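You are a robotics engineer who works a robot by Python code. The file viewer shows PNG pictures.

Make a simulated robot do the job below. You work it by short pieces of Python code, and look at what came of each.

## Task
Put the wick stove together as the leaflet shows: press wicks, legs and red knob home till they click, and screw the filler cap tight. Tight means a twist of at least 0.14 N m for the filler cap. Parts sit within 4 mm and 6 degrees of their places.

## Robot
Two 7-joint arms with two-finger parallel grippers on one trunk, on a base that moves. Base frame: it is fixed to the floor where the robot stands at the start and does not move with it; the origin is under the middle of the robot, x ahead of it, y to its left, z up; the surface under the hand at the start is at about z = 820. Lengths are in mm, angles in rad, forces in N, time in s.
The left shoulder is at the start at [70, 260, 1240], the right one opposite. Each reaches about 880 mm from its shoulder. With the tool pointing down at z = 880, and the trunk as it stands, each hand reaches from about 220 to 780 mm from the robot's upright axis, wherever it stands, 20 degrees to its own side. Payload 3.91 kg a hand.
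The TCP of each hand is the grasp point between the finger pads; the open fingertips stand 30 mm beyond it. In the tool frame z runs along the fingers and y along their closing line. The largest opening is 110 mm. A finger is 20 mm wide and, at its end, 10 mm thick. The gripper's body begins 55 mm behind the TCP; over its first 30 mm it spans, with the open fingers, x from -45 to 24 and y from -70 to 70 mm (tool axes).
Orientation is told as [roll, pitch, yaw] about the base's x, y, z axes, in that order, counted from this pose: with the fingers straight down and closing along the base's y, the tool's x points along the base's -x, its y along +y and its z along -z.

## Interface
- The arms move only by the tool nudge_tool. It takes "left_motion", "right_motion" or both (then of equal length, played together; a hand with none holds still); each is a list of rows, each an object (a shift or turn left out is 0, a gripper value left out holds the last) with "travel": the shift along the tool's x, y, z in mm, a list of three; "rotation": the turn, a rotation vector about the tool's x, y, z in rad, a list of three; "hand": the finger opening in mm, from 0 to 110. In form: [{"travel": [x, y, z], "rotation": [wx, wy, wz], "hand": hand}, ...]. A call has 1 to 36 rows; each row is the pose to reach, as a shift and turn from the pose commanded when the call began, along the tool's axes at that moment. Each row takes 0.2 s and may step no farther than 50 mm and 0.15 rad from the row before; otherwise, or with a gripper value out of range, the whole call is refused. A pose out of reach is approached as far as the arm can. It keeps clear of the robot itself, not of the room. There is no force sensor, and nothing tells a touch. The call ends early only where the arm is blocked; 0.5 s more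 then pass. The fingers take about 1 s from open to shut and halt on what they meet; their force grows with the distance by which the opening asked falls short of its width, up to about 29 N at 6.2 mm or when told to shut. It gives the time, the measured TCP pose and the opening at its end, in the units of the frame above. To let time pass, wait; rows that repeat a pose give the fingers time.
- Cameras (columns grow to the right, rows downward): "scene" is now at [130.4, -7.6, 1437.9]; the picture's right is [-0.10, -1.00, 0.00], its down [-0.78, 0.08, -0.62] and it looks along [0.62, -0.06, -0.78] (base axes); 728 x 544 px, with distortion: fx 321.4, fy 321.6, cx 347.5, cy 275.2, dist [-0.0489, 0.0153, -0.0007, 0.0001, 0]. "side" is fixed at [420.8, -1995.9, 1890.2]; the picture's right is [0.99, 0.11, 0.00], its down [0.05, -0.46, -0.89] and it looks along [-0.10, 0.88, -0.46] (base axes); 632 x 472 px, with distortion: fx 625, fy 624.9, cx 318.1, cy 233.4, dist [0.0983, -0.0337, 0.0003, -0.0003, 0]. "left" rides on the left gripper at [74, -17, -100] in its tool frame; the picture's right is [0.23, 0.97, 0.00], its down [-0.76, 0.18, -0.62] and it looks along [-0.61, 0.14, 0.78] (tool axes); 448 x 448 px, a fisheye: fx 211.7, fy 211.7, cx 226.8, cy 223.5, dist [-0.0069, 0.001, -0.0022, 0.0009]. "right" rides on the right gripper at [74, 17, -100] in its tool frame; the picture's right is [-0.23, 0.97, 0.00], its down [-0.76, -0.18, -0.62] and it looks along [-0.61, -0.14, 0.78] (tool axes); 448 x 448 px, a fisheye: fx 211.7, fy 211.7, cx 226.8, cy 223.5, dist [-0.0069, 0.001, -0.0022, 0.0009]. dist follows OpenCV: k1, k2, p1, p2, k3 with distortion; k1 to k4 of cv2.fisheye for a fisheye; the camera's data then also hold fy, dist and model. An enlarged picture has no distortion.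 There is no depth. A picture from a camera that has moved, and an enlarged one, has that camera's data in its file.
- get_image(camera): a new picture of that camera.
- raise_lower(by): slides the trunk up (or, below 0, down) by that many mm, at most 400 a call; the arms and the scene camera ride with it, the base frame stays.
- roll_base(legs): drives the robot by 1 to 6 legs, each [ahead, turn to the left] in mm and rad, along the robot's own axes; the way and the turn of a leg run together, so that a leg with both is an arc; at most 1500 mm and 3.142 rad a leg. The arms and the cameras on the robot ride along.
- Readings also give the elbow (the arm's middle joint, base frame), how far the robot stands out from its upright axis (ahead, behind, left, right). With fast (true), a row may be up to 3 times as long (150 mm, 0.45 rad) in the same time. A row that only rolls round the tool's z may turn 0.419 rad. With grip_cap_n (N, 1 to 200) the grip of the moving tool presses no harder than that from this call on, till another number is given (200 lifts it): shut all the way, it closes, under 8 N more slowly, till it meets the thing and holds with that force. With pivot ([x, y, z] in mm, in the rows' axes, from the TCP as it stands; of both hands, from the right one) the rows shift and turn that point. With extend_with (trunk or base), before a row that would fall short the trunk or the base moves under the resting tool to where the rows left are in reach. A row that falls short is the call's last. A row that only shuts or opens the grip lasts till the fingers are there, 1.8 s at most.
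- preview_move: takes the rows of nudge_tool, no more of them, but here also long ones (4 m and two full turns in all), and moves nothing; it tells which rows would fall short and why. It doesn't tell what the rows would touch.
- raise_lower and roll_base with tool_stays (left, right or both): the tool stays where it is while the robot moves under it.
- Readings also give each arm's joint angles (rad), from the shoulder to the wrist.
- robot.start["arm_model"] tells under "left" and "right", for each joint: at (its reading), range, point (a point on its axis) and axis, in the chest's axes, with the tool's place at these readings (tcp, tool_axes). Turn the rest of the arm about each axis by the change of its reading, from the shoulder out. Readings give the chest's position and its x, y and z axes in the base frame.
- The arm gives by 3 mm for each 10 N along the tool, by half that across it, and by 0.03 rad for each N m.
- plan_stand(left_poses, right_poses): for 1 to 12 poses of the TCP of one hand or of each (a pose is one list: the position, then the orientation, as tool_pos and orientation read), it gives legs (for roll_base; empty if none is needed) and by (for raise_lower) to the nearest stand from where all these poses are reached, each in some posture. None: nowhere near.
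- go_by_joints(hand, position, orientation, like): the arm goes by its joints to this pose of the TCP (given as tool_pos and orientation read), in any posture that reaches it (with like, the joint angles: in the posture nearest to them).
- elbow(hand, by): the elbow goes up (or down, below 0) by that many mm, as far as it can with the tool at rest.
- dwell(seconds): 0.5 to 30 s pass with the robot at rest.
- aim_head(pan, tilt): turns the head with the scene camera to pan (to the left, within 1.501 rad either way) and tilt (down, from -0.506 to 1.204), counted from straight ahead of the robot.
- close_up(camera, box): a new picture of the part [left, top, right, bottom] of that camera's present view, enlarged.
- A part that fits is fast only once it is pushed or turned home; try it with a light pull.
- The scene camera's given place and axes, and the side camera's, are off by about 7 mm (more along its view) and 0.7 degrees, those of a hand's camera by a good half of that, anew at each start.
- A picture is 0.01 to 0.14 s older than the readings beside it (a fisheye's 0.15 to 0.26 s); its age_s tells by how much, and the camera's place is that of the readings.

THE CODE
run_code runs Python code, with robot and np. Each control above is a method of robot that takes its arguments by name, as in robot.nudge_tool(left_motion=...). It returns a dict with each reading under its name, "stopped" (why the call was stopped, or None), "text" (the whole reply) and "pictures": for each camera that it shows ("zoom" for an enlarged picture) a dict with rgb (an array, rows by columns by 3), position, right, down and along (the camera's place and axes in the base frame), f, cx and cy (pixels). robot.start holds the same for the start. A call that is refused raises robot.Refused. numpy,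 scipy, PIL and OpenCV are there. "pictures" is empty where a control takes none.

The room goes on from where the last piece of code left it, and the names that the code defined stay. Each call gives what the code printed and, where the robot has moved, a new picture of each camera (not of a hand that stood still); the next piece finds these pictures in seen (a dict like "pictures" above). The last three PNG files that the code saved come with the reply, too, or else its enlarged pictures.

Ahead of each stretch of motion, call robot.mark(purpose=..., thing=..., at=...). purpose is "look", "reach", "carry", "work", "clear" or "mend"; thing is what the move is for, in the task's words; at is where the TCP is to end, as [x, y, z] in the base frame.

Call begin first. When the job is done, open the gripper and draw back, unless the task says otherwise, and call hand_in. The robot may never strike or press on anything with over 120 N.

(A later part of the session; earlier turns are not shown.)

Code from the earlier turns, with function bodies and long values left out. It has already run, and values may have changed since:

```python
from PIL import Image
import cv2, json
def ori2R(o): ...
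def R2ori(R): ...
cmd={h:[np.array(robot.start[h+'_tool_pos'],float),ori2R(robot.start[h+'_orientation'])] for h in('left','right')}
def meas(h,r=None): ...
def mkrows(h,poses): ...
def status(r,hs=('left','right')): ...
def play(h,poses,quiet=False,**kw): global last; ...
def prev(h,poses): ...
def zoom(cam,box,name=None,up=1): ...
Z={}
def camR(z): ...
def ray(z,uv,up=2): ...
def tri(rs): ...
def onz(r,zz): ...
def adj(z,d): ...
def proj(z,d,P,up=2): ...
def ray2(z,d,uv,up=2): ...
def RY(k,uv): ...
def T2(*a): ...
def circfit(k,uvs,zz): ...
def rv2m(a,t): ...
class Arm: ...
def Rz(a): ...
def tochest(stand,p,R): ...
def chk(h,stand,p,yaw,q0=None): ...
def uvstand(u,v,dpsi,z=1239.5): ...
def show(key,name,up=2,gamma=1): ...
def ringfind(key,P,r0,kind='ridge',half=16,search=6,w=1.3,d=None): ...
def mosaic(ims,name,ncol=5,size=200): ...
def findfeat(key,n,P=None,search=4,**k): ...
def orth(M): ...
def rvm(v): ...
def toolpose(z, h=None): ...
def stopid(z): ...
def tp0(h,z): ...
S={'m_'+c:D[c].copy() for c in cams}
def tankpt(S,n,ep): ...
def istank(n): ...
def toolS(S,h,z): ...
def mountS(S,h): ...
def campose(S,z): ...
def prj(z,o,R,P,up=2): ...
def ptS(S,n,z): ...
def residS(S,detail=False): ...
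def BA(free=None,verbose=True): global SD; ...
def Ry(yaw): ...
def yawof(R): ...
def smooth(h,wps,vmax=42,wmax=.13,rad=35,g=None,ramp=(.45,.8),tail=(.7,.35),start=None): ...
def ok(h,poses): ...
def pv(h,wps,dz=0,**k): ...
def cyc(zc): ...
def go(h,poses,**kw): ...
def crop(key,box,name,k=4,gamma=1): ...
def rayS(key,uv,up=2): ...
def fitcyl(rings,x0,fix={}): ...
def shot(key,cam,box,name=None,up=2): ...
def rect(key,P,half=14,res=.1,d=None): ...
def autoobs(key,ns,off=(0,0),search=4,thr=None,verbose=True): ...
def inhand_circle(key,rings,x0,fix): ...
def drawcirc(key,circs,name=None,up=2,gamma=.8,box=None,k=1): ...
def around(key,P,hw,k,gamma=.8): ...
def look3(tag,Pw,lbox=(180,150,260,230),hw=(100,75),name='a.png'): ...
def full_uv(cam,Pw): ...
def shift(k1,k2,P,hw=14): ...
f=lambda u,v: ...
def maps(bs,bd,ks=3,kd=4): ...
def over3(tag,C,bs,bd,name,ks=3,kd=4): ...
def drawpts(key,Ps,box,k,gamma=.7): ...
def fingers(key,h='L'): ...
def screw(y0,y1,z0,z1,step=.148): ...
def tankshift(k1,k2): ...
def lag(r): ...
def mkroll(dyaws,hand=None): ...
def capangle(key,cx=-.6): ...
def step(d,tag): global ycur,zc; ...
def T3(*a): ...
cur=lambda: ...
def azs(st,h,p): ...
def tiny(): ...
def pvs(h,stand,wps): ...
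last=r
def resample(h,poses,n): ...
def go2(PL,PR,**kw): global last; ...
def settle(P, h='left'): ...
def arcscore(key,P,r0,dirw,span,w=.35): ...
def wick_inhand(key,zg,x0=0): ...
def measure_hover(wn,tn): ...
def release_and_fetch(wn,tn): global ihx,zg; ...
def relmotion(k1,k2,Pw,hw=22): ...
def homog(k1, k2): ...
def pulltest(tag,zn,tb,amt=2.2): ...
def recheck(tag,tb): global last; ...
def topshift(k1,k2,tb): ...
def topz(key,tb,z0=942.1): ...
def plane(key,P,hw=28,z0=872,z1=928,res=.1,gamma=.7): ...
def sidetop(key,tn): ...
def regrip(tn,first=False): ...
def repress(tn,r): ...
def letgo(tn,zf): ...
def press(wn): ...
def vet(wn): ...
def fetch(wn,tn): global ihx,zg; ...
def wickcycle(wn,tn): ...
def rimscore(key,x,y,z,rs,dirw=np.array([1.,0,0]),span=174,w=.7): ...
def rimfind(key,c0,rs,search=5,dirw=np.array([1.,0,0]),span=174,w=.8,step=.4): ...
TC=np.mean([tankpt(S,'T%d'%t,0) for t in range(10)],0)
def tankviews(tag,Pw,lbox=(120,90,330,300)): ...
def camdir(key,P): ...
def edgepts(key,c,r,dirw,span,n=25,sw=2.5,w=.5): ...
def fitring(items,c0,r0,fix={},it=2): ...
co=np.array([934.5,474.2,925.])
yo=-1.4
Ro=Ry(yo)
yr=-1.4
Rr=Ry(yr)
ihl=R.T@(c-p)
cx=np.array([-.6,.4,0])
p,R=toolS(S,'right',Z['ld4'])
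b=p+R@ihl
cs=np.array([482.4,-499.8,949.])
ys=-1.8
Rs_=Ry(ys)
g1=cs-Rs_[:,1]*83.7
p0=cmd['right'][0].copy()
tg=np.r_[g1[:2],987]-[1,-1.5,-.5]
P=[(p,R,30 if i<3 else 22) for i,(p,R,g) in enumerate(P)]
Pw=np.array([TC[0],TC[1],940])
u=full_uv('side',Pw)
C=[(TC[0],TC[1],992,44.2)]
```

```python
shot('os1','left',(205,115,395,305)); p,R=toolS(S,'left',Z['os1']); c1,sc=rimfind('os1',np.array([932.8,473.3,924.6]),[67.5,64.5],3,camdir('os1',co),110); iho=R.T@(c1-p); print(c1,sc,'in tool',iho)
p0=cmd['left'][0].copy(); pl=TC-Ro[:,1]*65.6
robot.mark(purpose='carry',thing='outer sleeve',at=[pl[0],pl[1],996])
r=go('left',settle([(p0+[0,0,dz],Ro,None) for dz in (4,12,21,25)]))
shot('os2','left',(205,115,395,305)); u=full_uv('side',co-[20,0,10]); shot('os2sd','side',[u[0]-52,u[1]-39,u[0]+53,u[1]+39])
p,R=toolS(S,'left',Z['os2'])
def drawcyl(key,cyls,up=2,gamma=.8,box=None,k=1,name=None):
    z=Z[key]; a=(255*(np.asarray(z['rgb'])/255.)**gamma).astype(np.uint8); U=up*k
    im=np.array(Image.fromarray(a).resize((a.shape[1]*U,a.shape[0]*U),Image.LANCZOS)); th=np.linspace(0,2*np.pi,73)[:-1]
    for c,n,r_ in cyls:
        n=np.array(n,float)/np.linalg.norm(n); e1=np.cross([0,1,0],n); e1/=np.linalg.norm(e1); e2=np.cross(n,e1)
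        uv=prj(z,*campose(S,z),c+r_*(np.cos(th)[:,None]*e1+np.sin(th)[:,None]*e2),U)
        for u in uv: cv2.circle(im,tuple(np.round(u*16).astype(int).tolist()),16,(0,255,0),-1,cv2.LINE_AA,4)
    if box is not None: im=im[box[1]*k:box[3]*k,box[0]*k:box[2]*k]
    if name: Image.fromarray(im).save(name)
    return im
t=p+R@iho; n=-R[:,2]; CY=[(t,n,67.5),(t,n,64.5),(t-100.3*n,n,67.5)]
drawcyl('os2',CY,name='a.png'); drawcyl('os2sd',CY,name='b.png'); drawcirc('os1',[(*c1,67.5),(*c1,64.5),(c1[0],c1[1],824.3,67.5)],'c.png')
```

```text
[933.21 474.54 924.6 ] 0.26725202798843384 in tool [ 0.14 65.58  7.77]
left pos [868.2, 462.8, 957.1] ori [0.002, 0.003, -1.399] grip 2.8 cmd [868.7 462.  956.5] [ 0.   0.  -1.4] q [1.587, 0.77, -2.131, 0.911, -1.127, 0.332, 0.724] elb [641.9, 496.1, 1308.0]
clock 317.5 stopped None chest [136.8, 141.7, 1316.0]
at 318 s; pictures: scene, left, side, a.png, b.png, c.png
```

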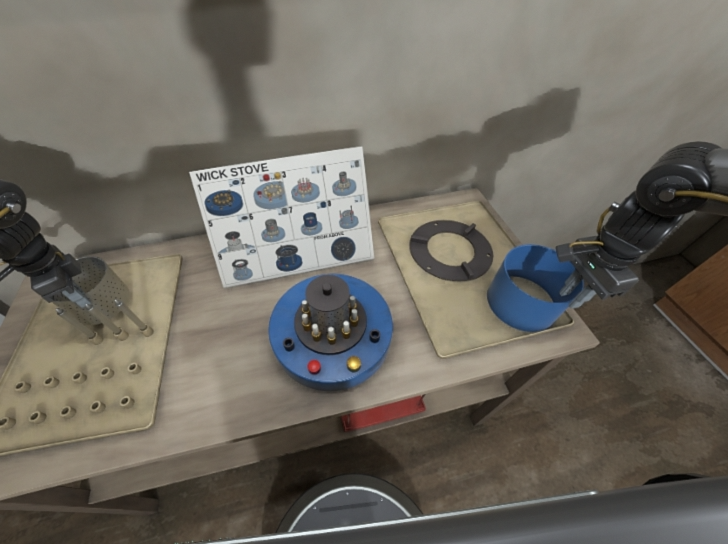

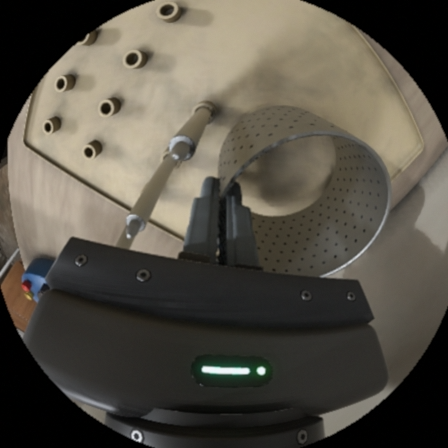

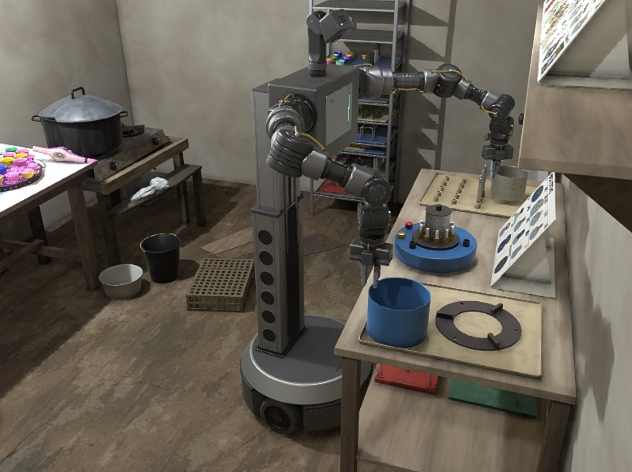

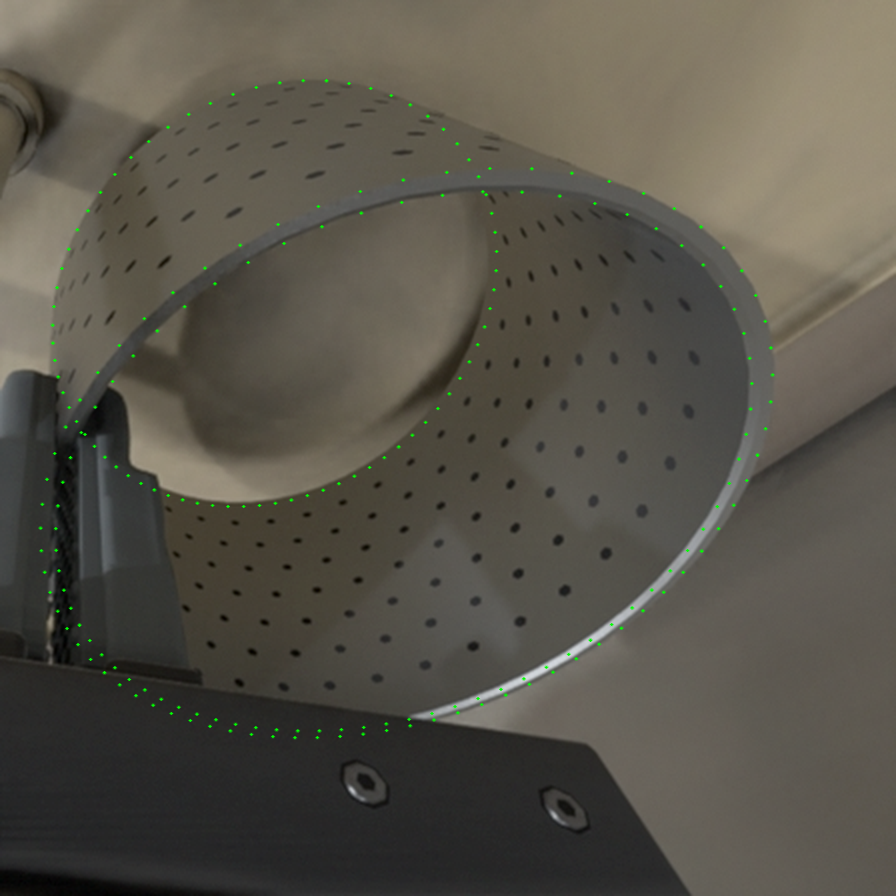

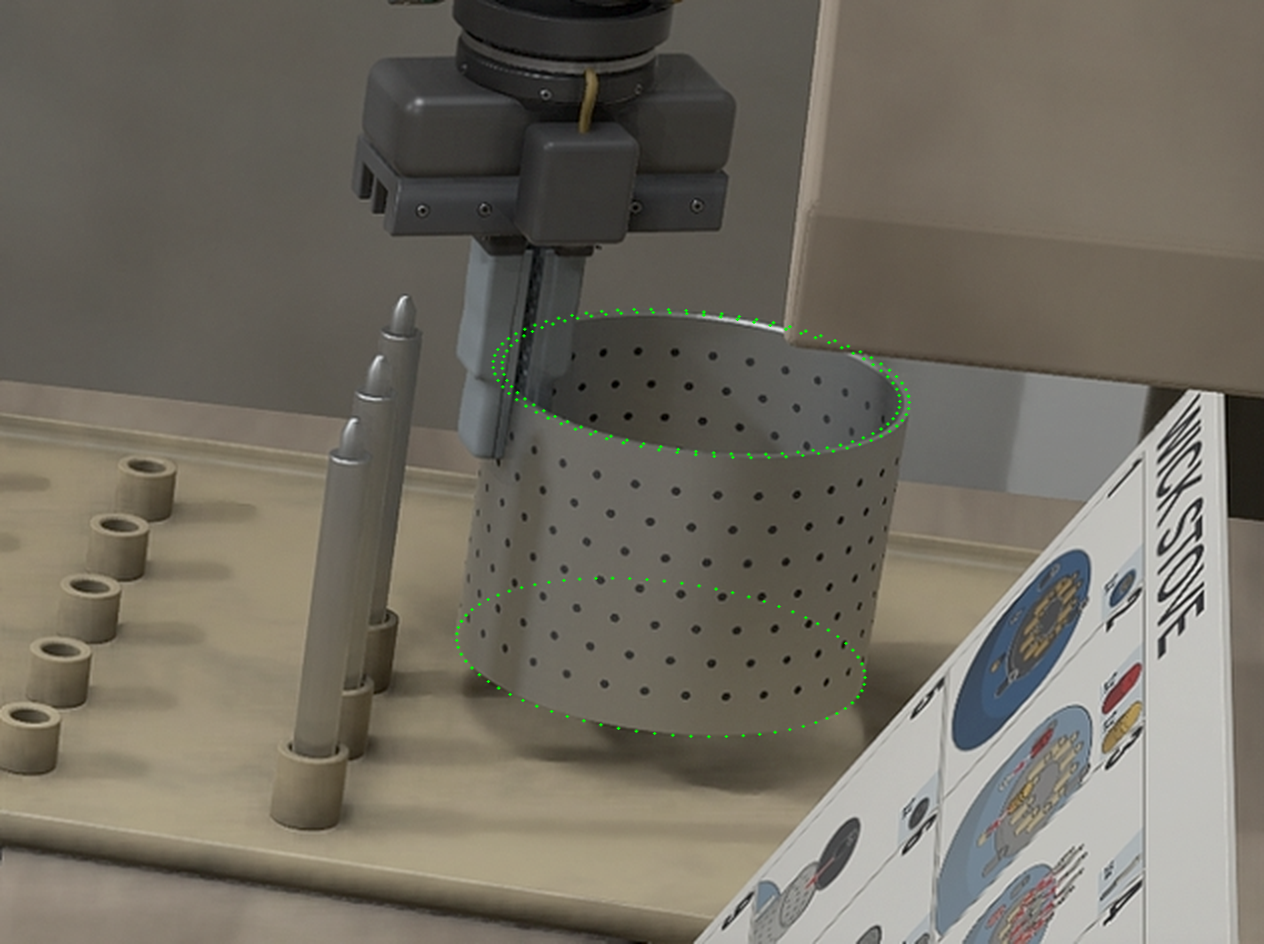

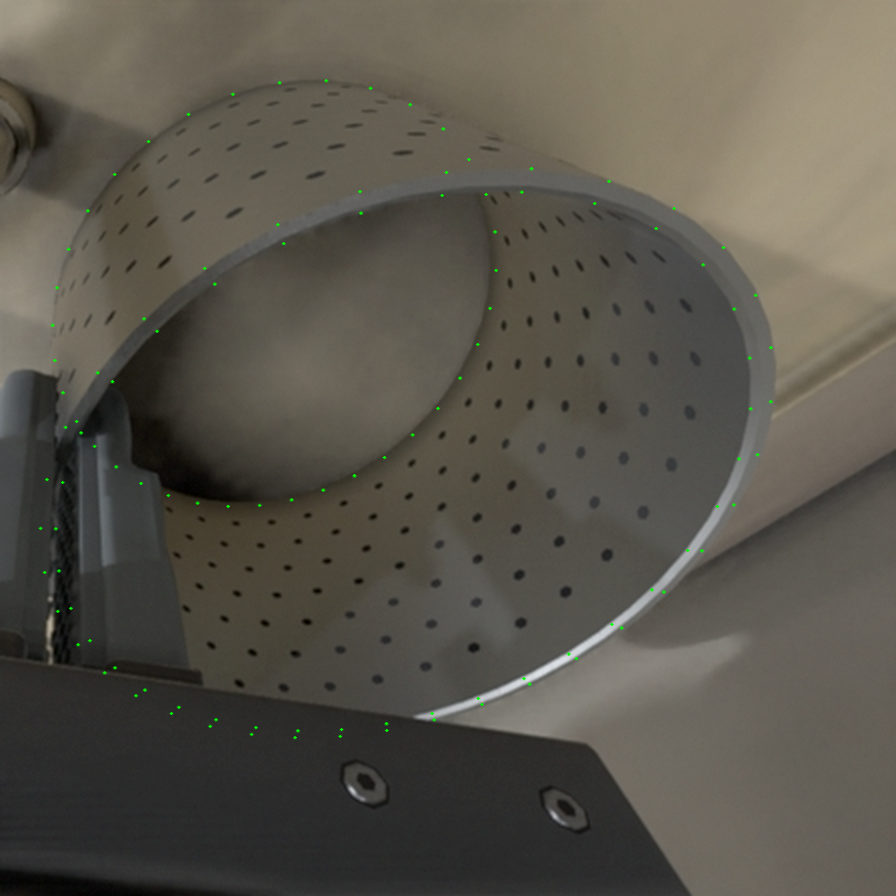

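```python
p0=cmd['left'][0].copy(); ihob=iho+[0,0,100.3]
tg=np.array([TC[0],TC[1],950])-Ro@ihob-np.array([1.2,.3,.3])
P=smooth('left',[([p0[0],p0[1],1128],yo),([tg[0],tg[1],1160],yo),(tg,yo)],rad=[42,30],vmax=40,ramp=(.3,.6,.85),tail=(.7,.5,.3,.1)); print(np.round([p for p,_,_ in P]))
r=go('left',settle(P)); hand='left'; tankviews('os3',np.array([TC[0],TC[1],950]),(195,85,405,295))
p,R=toolS(S,'left',Z['os3']); b=p+R@ihob; t=p+R@iho; print('bottom',b,'top',t)
C=[(*b,67.5),(*t,67.5)]+[(*tankpt(S,'T%d'%k,0),7.7) for k in range(10)]
drawcirc('os3',C+[(*b,64.5)],'a.png'); drawcirc('os3s',C,'b.png'); drawcirc('os3sd',C,'c.png')
```

```text
[[ 869.  462.  968.]
 [ 869.  462.  992.]
 [ 869.  462. 1026.]
 [ 869.  462. 1065.]
 [ 867.  460. 1104.]
 [ 852.  436. 1129.]
 [ 831.  403. 1132.]
 [ 810.  370. 1134.]
 [ 788.  337. 1136.]
 [ 767.  304. 1138.]
 [ 746.  271. 1140.]
 [ 724.  238. 1142.]
 [ 703.  204. 1144.]
 [ 682.  171. 1147.]
 [ 661.  138. 1149.]
 [ 639.  105. 1151.]
 [ 618.   72. 1153.]
 [ 597.   39. 1155.]
 [ 575.    6. 1157.]
 [ 554.  -27. 1156.]
 [ 547.  -38. 1121.]
 [ 547.  -38. 1093.]
 [ 547.  -38. 1074.]
 [ 547.  -38. 1062.]
 [ 547.  -38. 1058.]]
left pos [549.5, -37.6, 1058.6] ori [0.002, 0.002, -1.399] grip 2.8 cmd [ 547.4  -37.8 1057.8] [ 0.   0.  -1.4] q [1.854, -0.11, -1.932, 1.7, -1.15, 0.23, 2.318] elb [604.9, 176.6, 1406.2]
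clock 323.1 stopped None chest [135.3, 141.0, 1314.7]
bottom [614.25 -26.46 950.01] top [ 614.07  -26.71 1050.31]
at 323 s; pictures: scene, left, side, a.png, b.png, c.png
```

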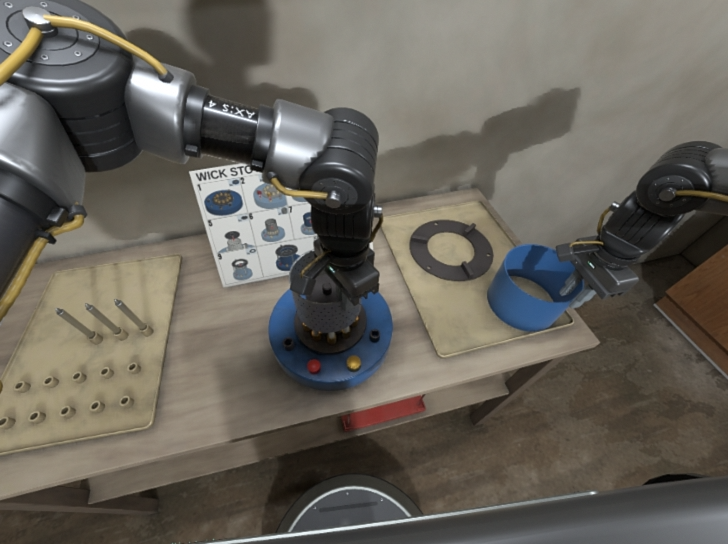

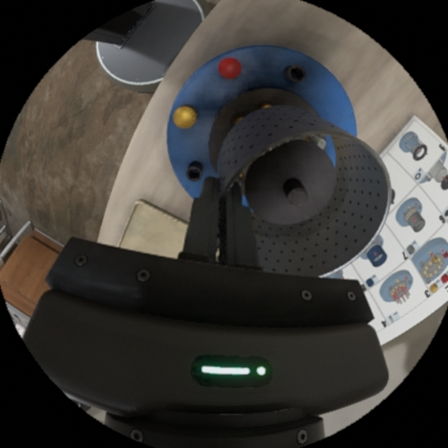

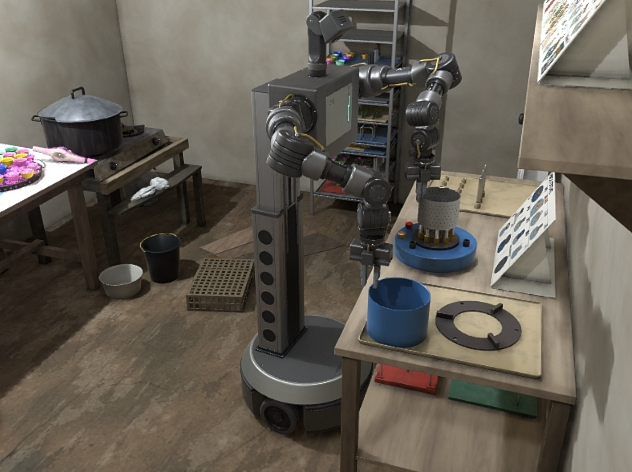

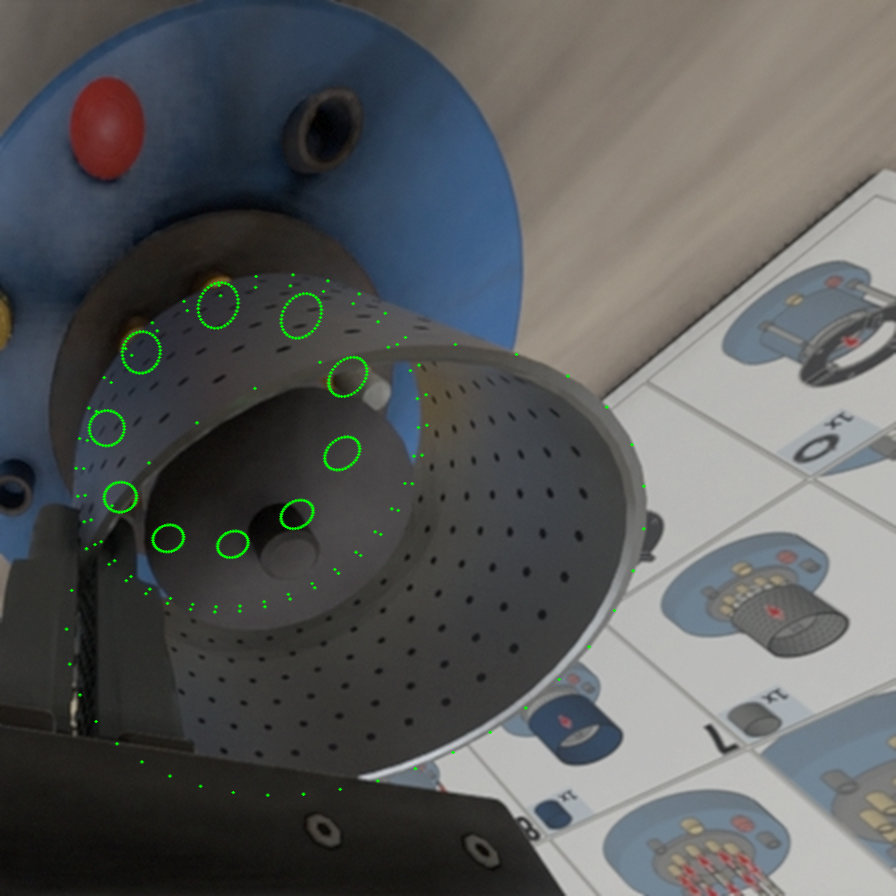

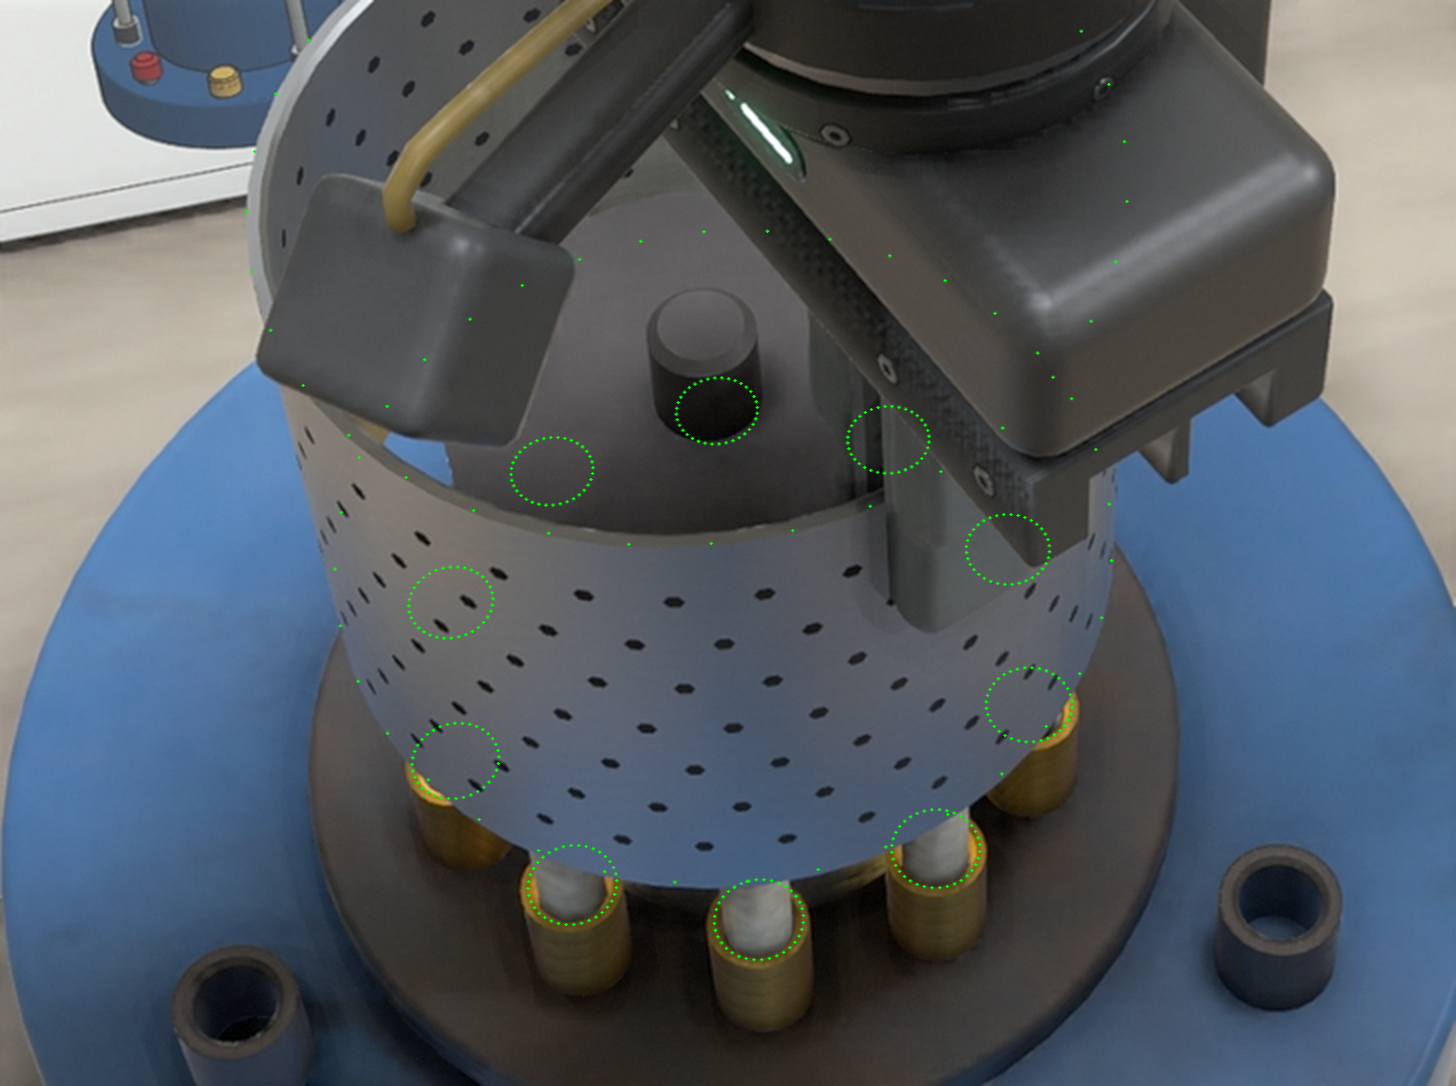

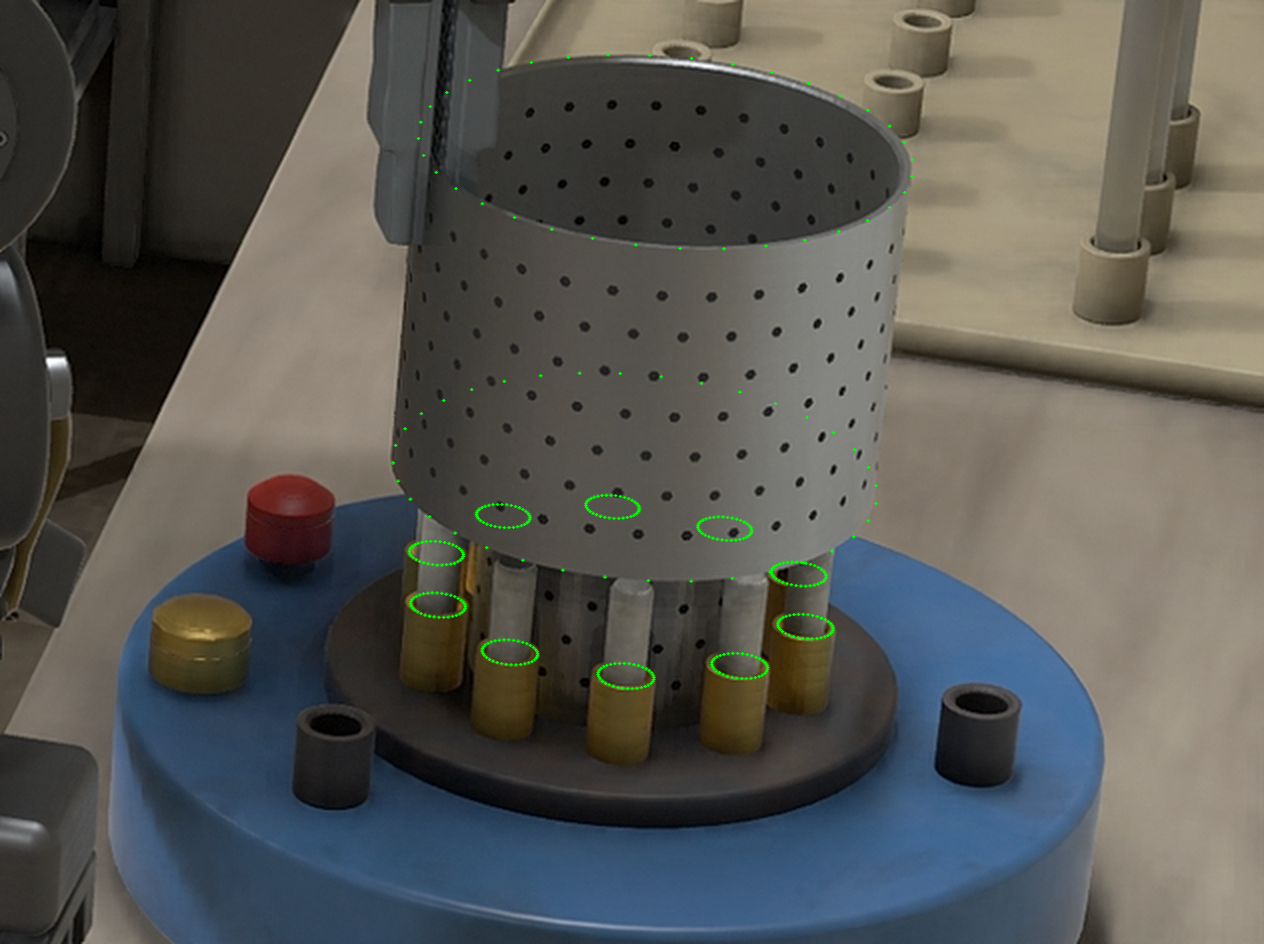

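```python
def fitbottom(tag,b0,r0,spans=(45,80,85),fixr=True):
    it=[(tag,camdir(tag,b0),spans[0],2.),(tag+'s',camdir(tag+'s',b0),spans[1],2.5),(tag+'sd',camdir(tag+'sd',b0),spans[2],3)]
    return fitring([i for i in it if i[2]>0],b0,r0,fix=dict(r=r0) if fixr else {})
res=fitbottom('os3',b,67.5); print(res, fitbottom('os3',b,67.5,fixr=False), fitbottom('os3',b,67.5,(0,80,85),fixr=False))
cx=np.r_[(TC-res[0])[:2],0]; print(cx); assert np.abs(cx).max()<2
p0=cmd['left'][0].copy()
P=[(p0+cx*min(1,dz/9)-[0,0,dz],Ro,None) for dz in (4,11,20,27,31,32)]
r=go('left',settle(P)); tankviews('os4',np.array([TC[0],TC[1],935]),(195,85,405,295))
p,R=toolS(S,'left',Z['os4']); b=p+R@ihob; t=p+R@iho; print('bottom',b,'top',t)
res=fitbottom('os4',b,67.5); print(res, fitbottom('os4',b,67.5,fixr=False), fitbottom('os4',b,67.5,(0,80,85),fixr=False))
C=[(TC[0],TC[1],res[0][2],67.5)]+[(*(tankpt(S,'T%d'%k,0)*[1,1,0]+[0,0,889]),9) for k in range(10)]
drawcirc('os4',C,'a.png'); drawcirc('os4s',C,'b.png'); drawcirc('os4sd',C,'c.png')
```

```text
(array([613.55, -26.27, 949.73]), 67.5, 0.11, 75) (array([613.59, -26.29, 949.83]), 67.5721760296235, 0.12, 75) (array([613.54, -26.27, 949.89]), 67.64147207362883, 0.11, 50)
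[-0.33  0.05  0.  ]
left pos [549.3, -38.1, 1024.8] ori [0.002, 0.003, -1.399] grip 2.8 cmd [ 547.1  -37.7 1025.8] [ 0.   0.  -1.4] q [1.791, -0.124, -1.967, 1.676, -1.133, 0.175, 2.304] elb [608.0, 172.3, 1385.6]
clock 324.7 stopped None chest [135.5, 140.9, 1314.7]
bottom [614.14 -26.7  917.17] top [ 614.04  -27.03 1017.47]
(array([613.32, -26.41, 918.39]), 67.5, 0.09, 75) (array([613.32, -26.42, 918.4 ]), 67.51661983597086, 0.1, 75) (array([613.25, -26.39, 918.47]), 67.57253849063046, 0.08, 50)
at 325 s; pictures: scene, left, side, a.png, b.png, c.png
```

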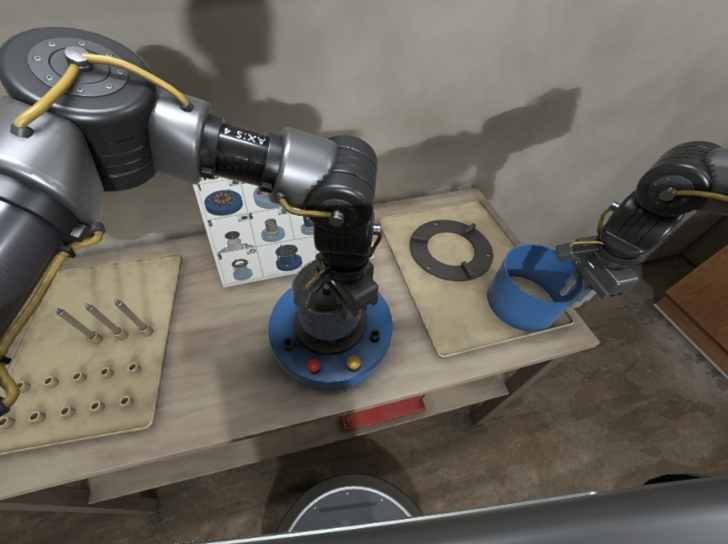

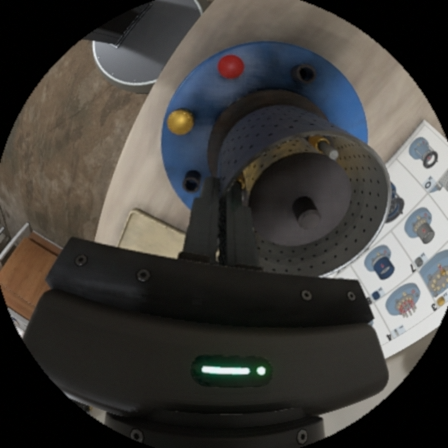

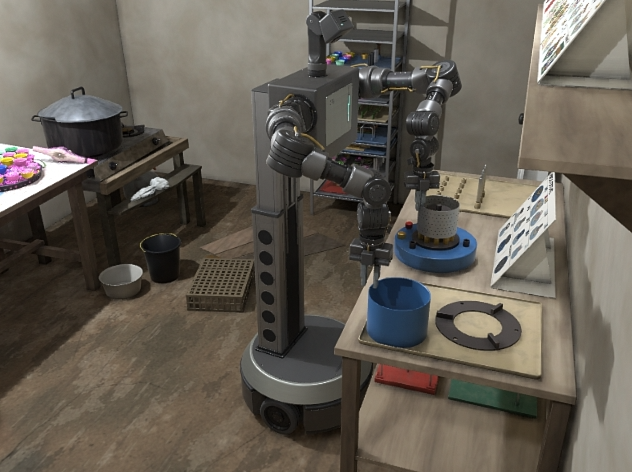

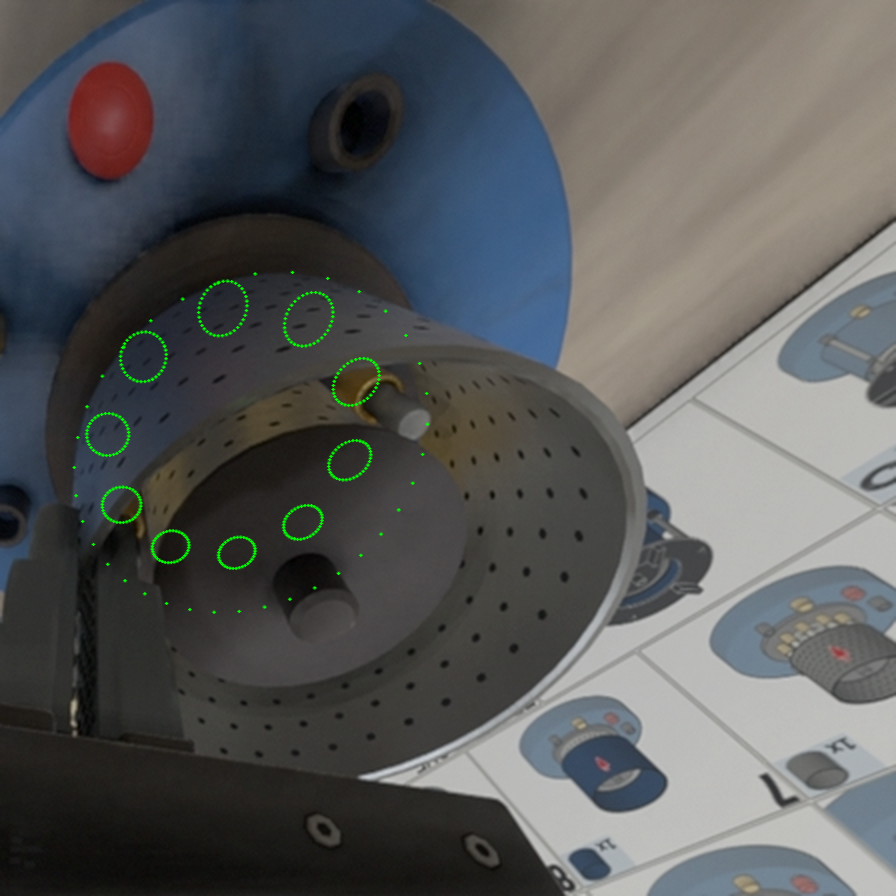

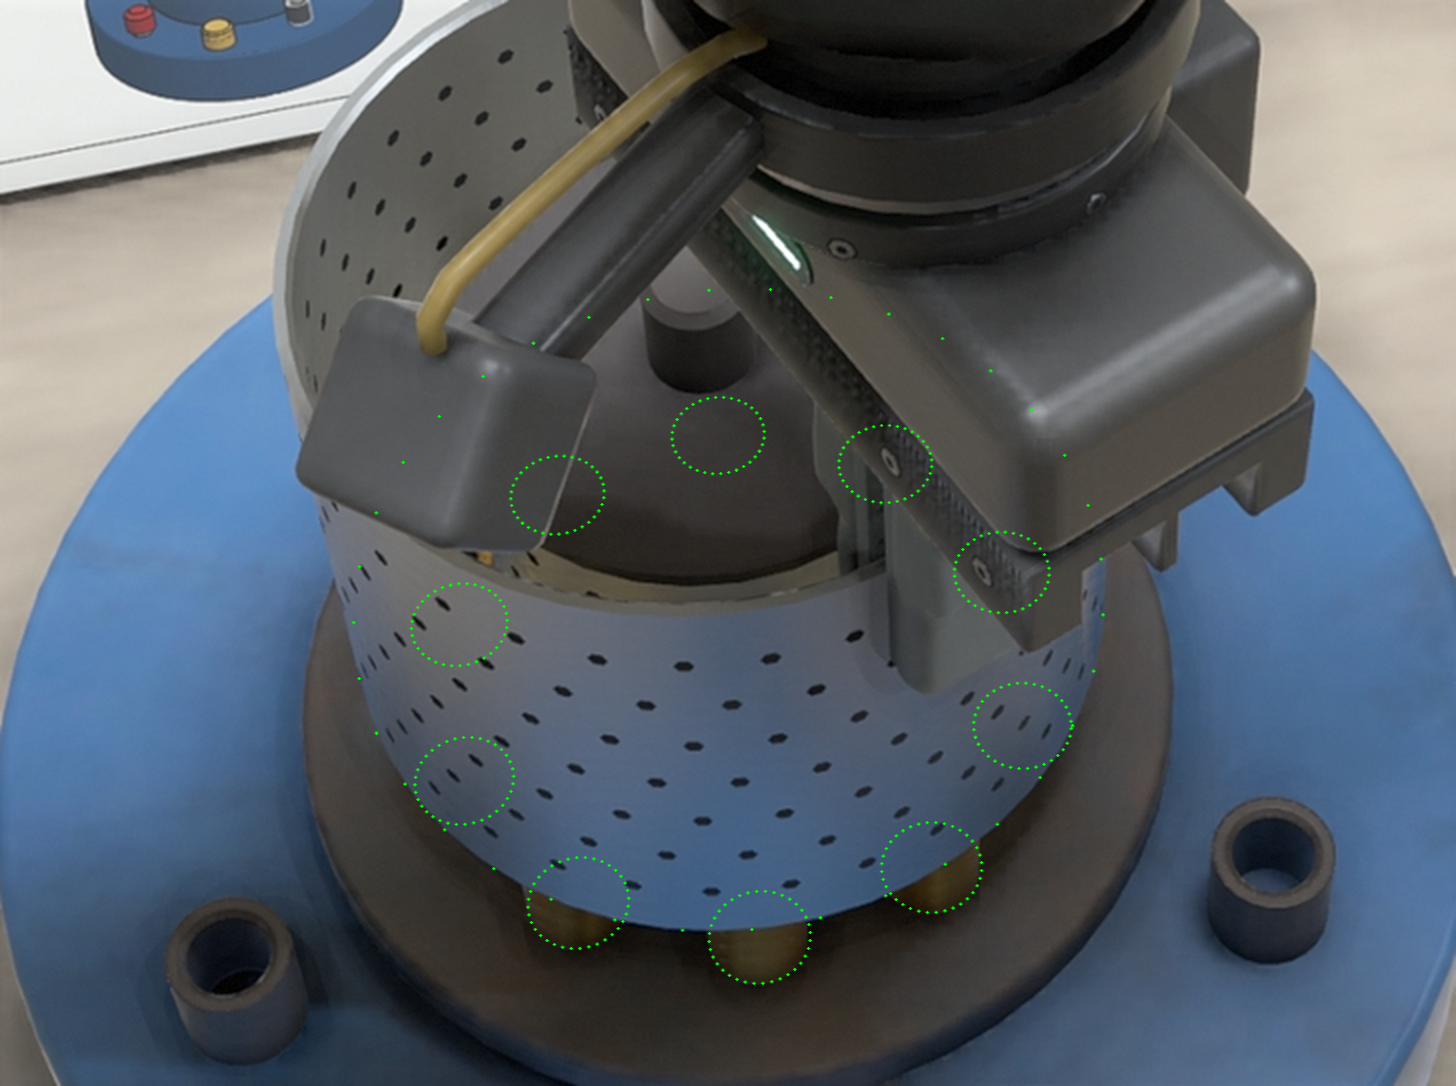

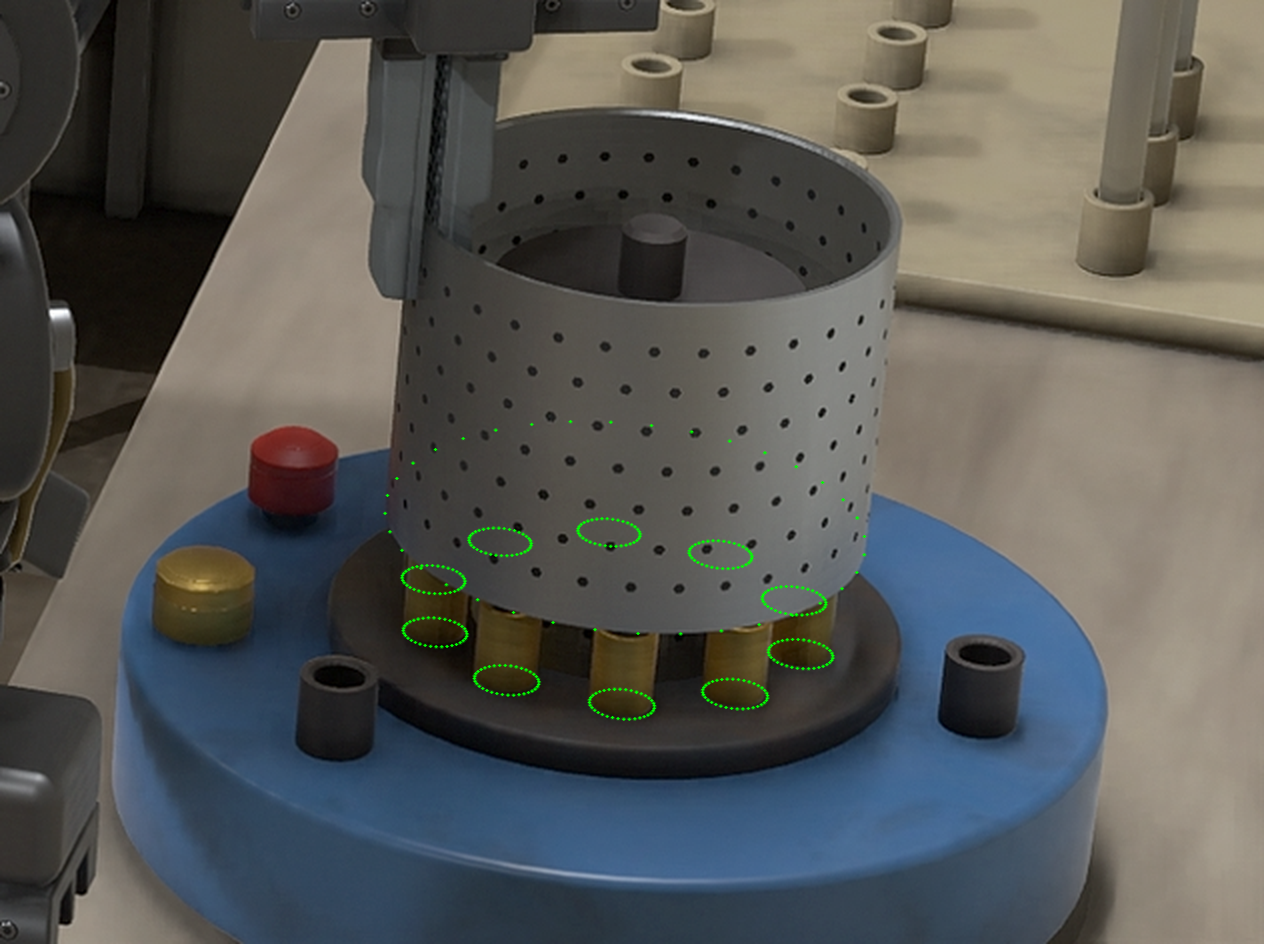

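```python
p0=cmd['left'][0].copy(); z0=last['left_tool_pos'][2]; cx=np.array([-.1,.2,0])
r=go('left',[(p0+cx-[0,0,dz],Ro,None) for dz in (3,7,11)],quiet=True); print(z0-r['left_tool_pos'][2],r['left_orientation'])
assert z0-r['left_tool_pos'][2]>9.3 and np.abs(r['left_orientation'][:2]).max()<.008
r=go('left',[(p0+cx-[0,0,dz],Ro,None) for dz in (16,22,27,29.6,30.2)])
tankviews('os5',np.array([TC[0],TC[1],935]),(195,85,405,295))
p,R=toolS(S,'left',Z['os5']); b=p+R@ihob; t=p+R@iho; print('bottom',b,'top',t)
res=fitbottom('os5',b,67.5); print(res)
C=[(TC[0],TC[1],889,67.5),(TC[0],TC[1],989,67.5)]
drawcirc('os5',C,'a.png'); drawcirc('os5s',C,'b.png'); drawcirc('os5sd',C,'c.png')
```

```text
9.199999999999932 [0.003, 0.003, -1.399]
Traceback (most recent call last):
  File "code125", line 3, in <module>
    assert z0-r['left_tool_pos'][2]>9.3 and np.abs(r['left_orientation'][:2]).max()<.008
           ^^^^^^^^^^^^^^^^^^^^^^^^^^^^^^^^^^^^^^^^^^^^^^^^^^^^^^^^^^^^^^^^^^^^^^^^^^^^^
AssertionError
at 326 s; pictures: scene, left, side
```

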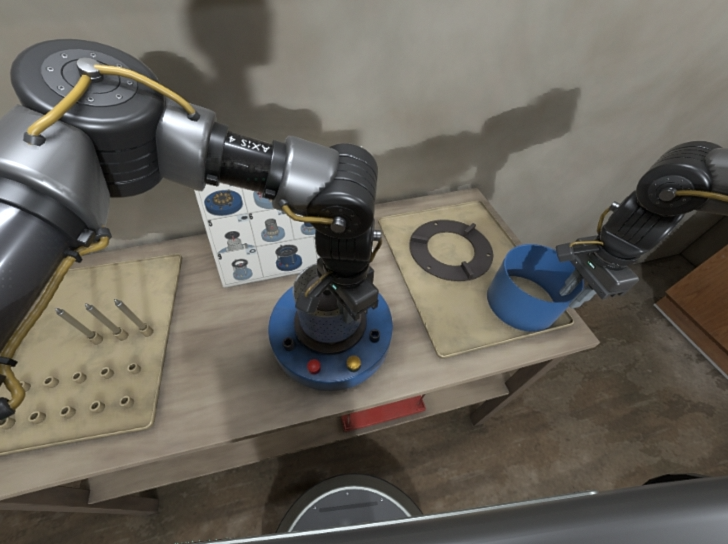

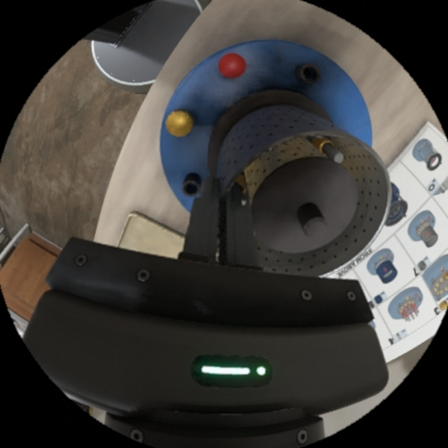

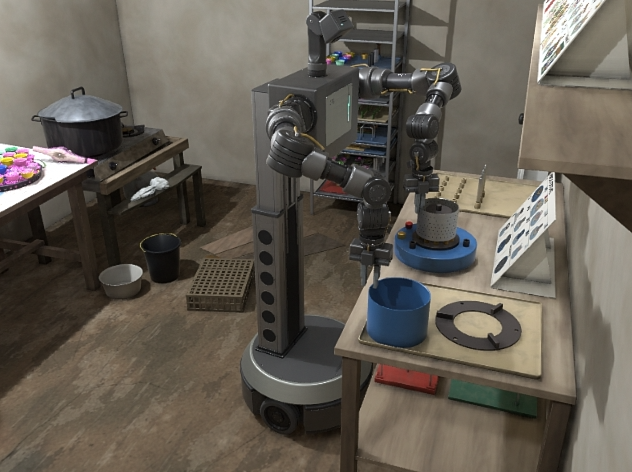

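```python
tankviews('os5',np.array([TC[0],TC[1],935]),(195,85,405,295))
p,R=toolS(S,'left',Z['os5']); b=p+R@ihob; t=p+R@iho; print('bottom',b,'top',t,Z['os5']['read']['left_tool_pos'],cmd['left'][0])
res=fitbottom('os5',b,67.5); print(res)
C=[(*res[0],67.5),(*(res[0]+[0,0,100]),67.5)]
drawcirc('os5sd',C,'c.png')
```

```text
bottom [613.92 -27.98 907.5 ] top [ 613.65  -28.26 1007.8 ] [548.3, -38.5, 1015.6] [ 547.    -37.55 1014.77]
(array([612.96, -27.84, 908.43]), 67.5, 0.2, 75)
at 326 s; pictures: c.png
```

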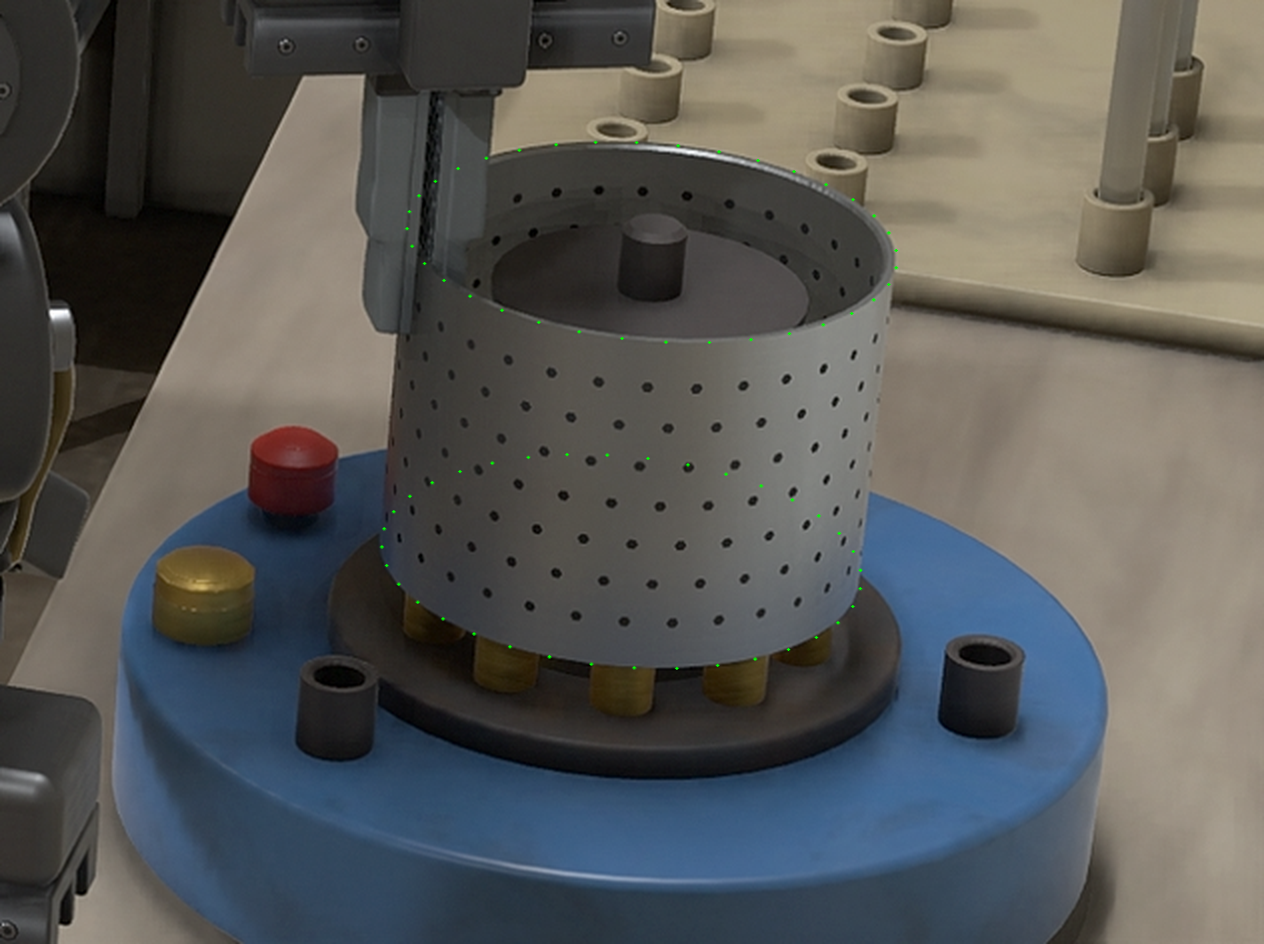

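```python
p0=cmd['left'][0].copy(); cx=np.array([.1,.8,0])
r=go('left',[(p0+cx-[0,0,dz],Ro,None) for dz in (5,11,16.5,19.6,20.2)])
tankviews('os6',np.array([TC[0],TC[1],935]),(195,85,405,295))
p,R=toolS(S,'left',Z['os6']); b=p+R@ihob; t=p+R@iho; print('bottom',b,'top',t)
res=fitbottom('os6',b,67.5); print(res)
C=[(TC[0],TC[1],889,67.5),(TC[0],TC[1],989,67.5)]
drawcirc('os6',C,'a.png'); drawcirc('os6s',C,'b.png'); drawcirc('os6sd',C,'c.png')
```

```text
left pos [547.9, -37.6, 996.5] ori [0.006, 0.003, -1.399] grip 2.8 cmd [547.1 -36.7 994.6] [ 0.   0.  -1.4] q [1.742, -0.138, -2.012, 1.653, -1.098, 0.131, 2.293] elb [609.3, 165.5, 1366.3]
clock 326.9 stopped None chest [136.1, 142.0, 1314.7]
bottom [613.62 -26.33 888.7 ] top [613.09 -26.65 989.  ]
(array([612.98, -26.58, 889.69]), 67.5, 0.28, 75)
at 327 s; pictures: scene, left, side, a.png, b.png, c.png
```

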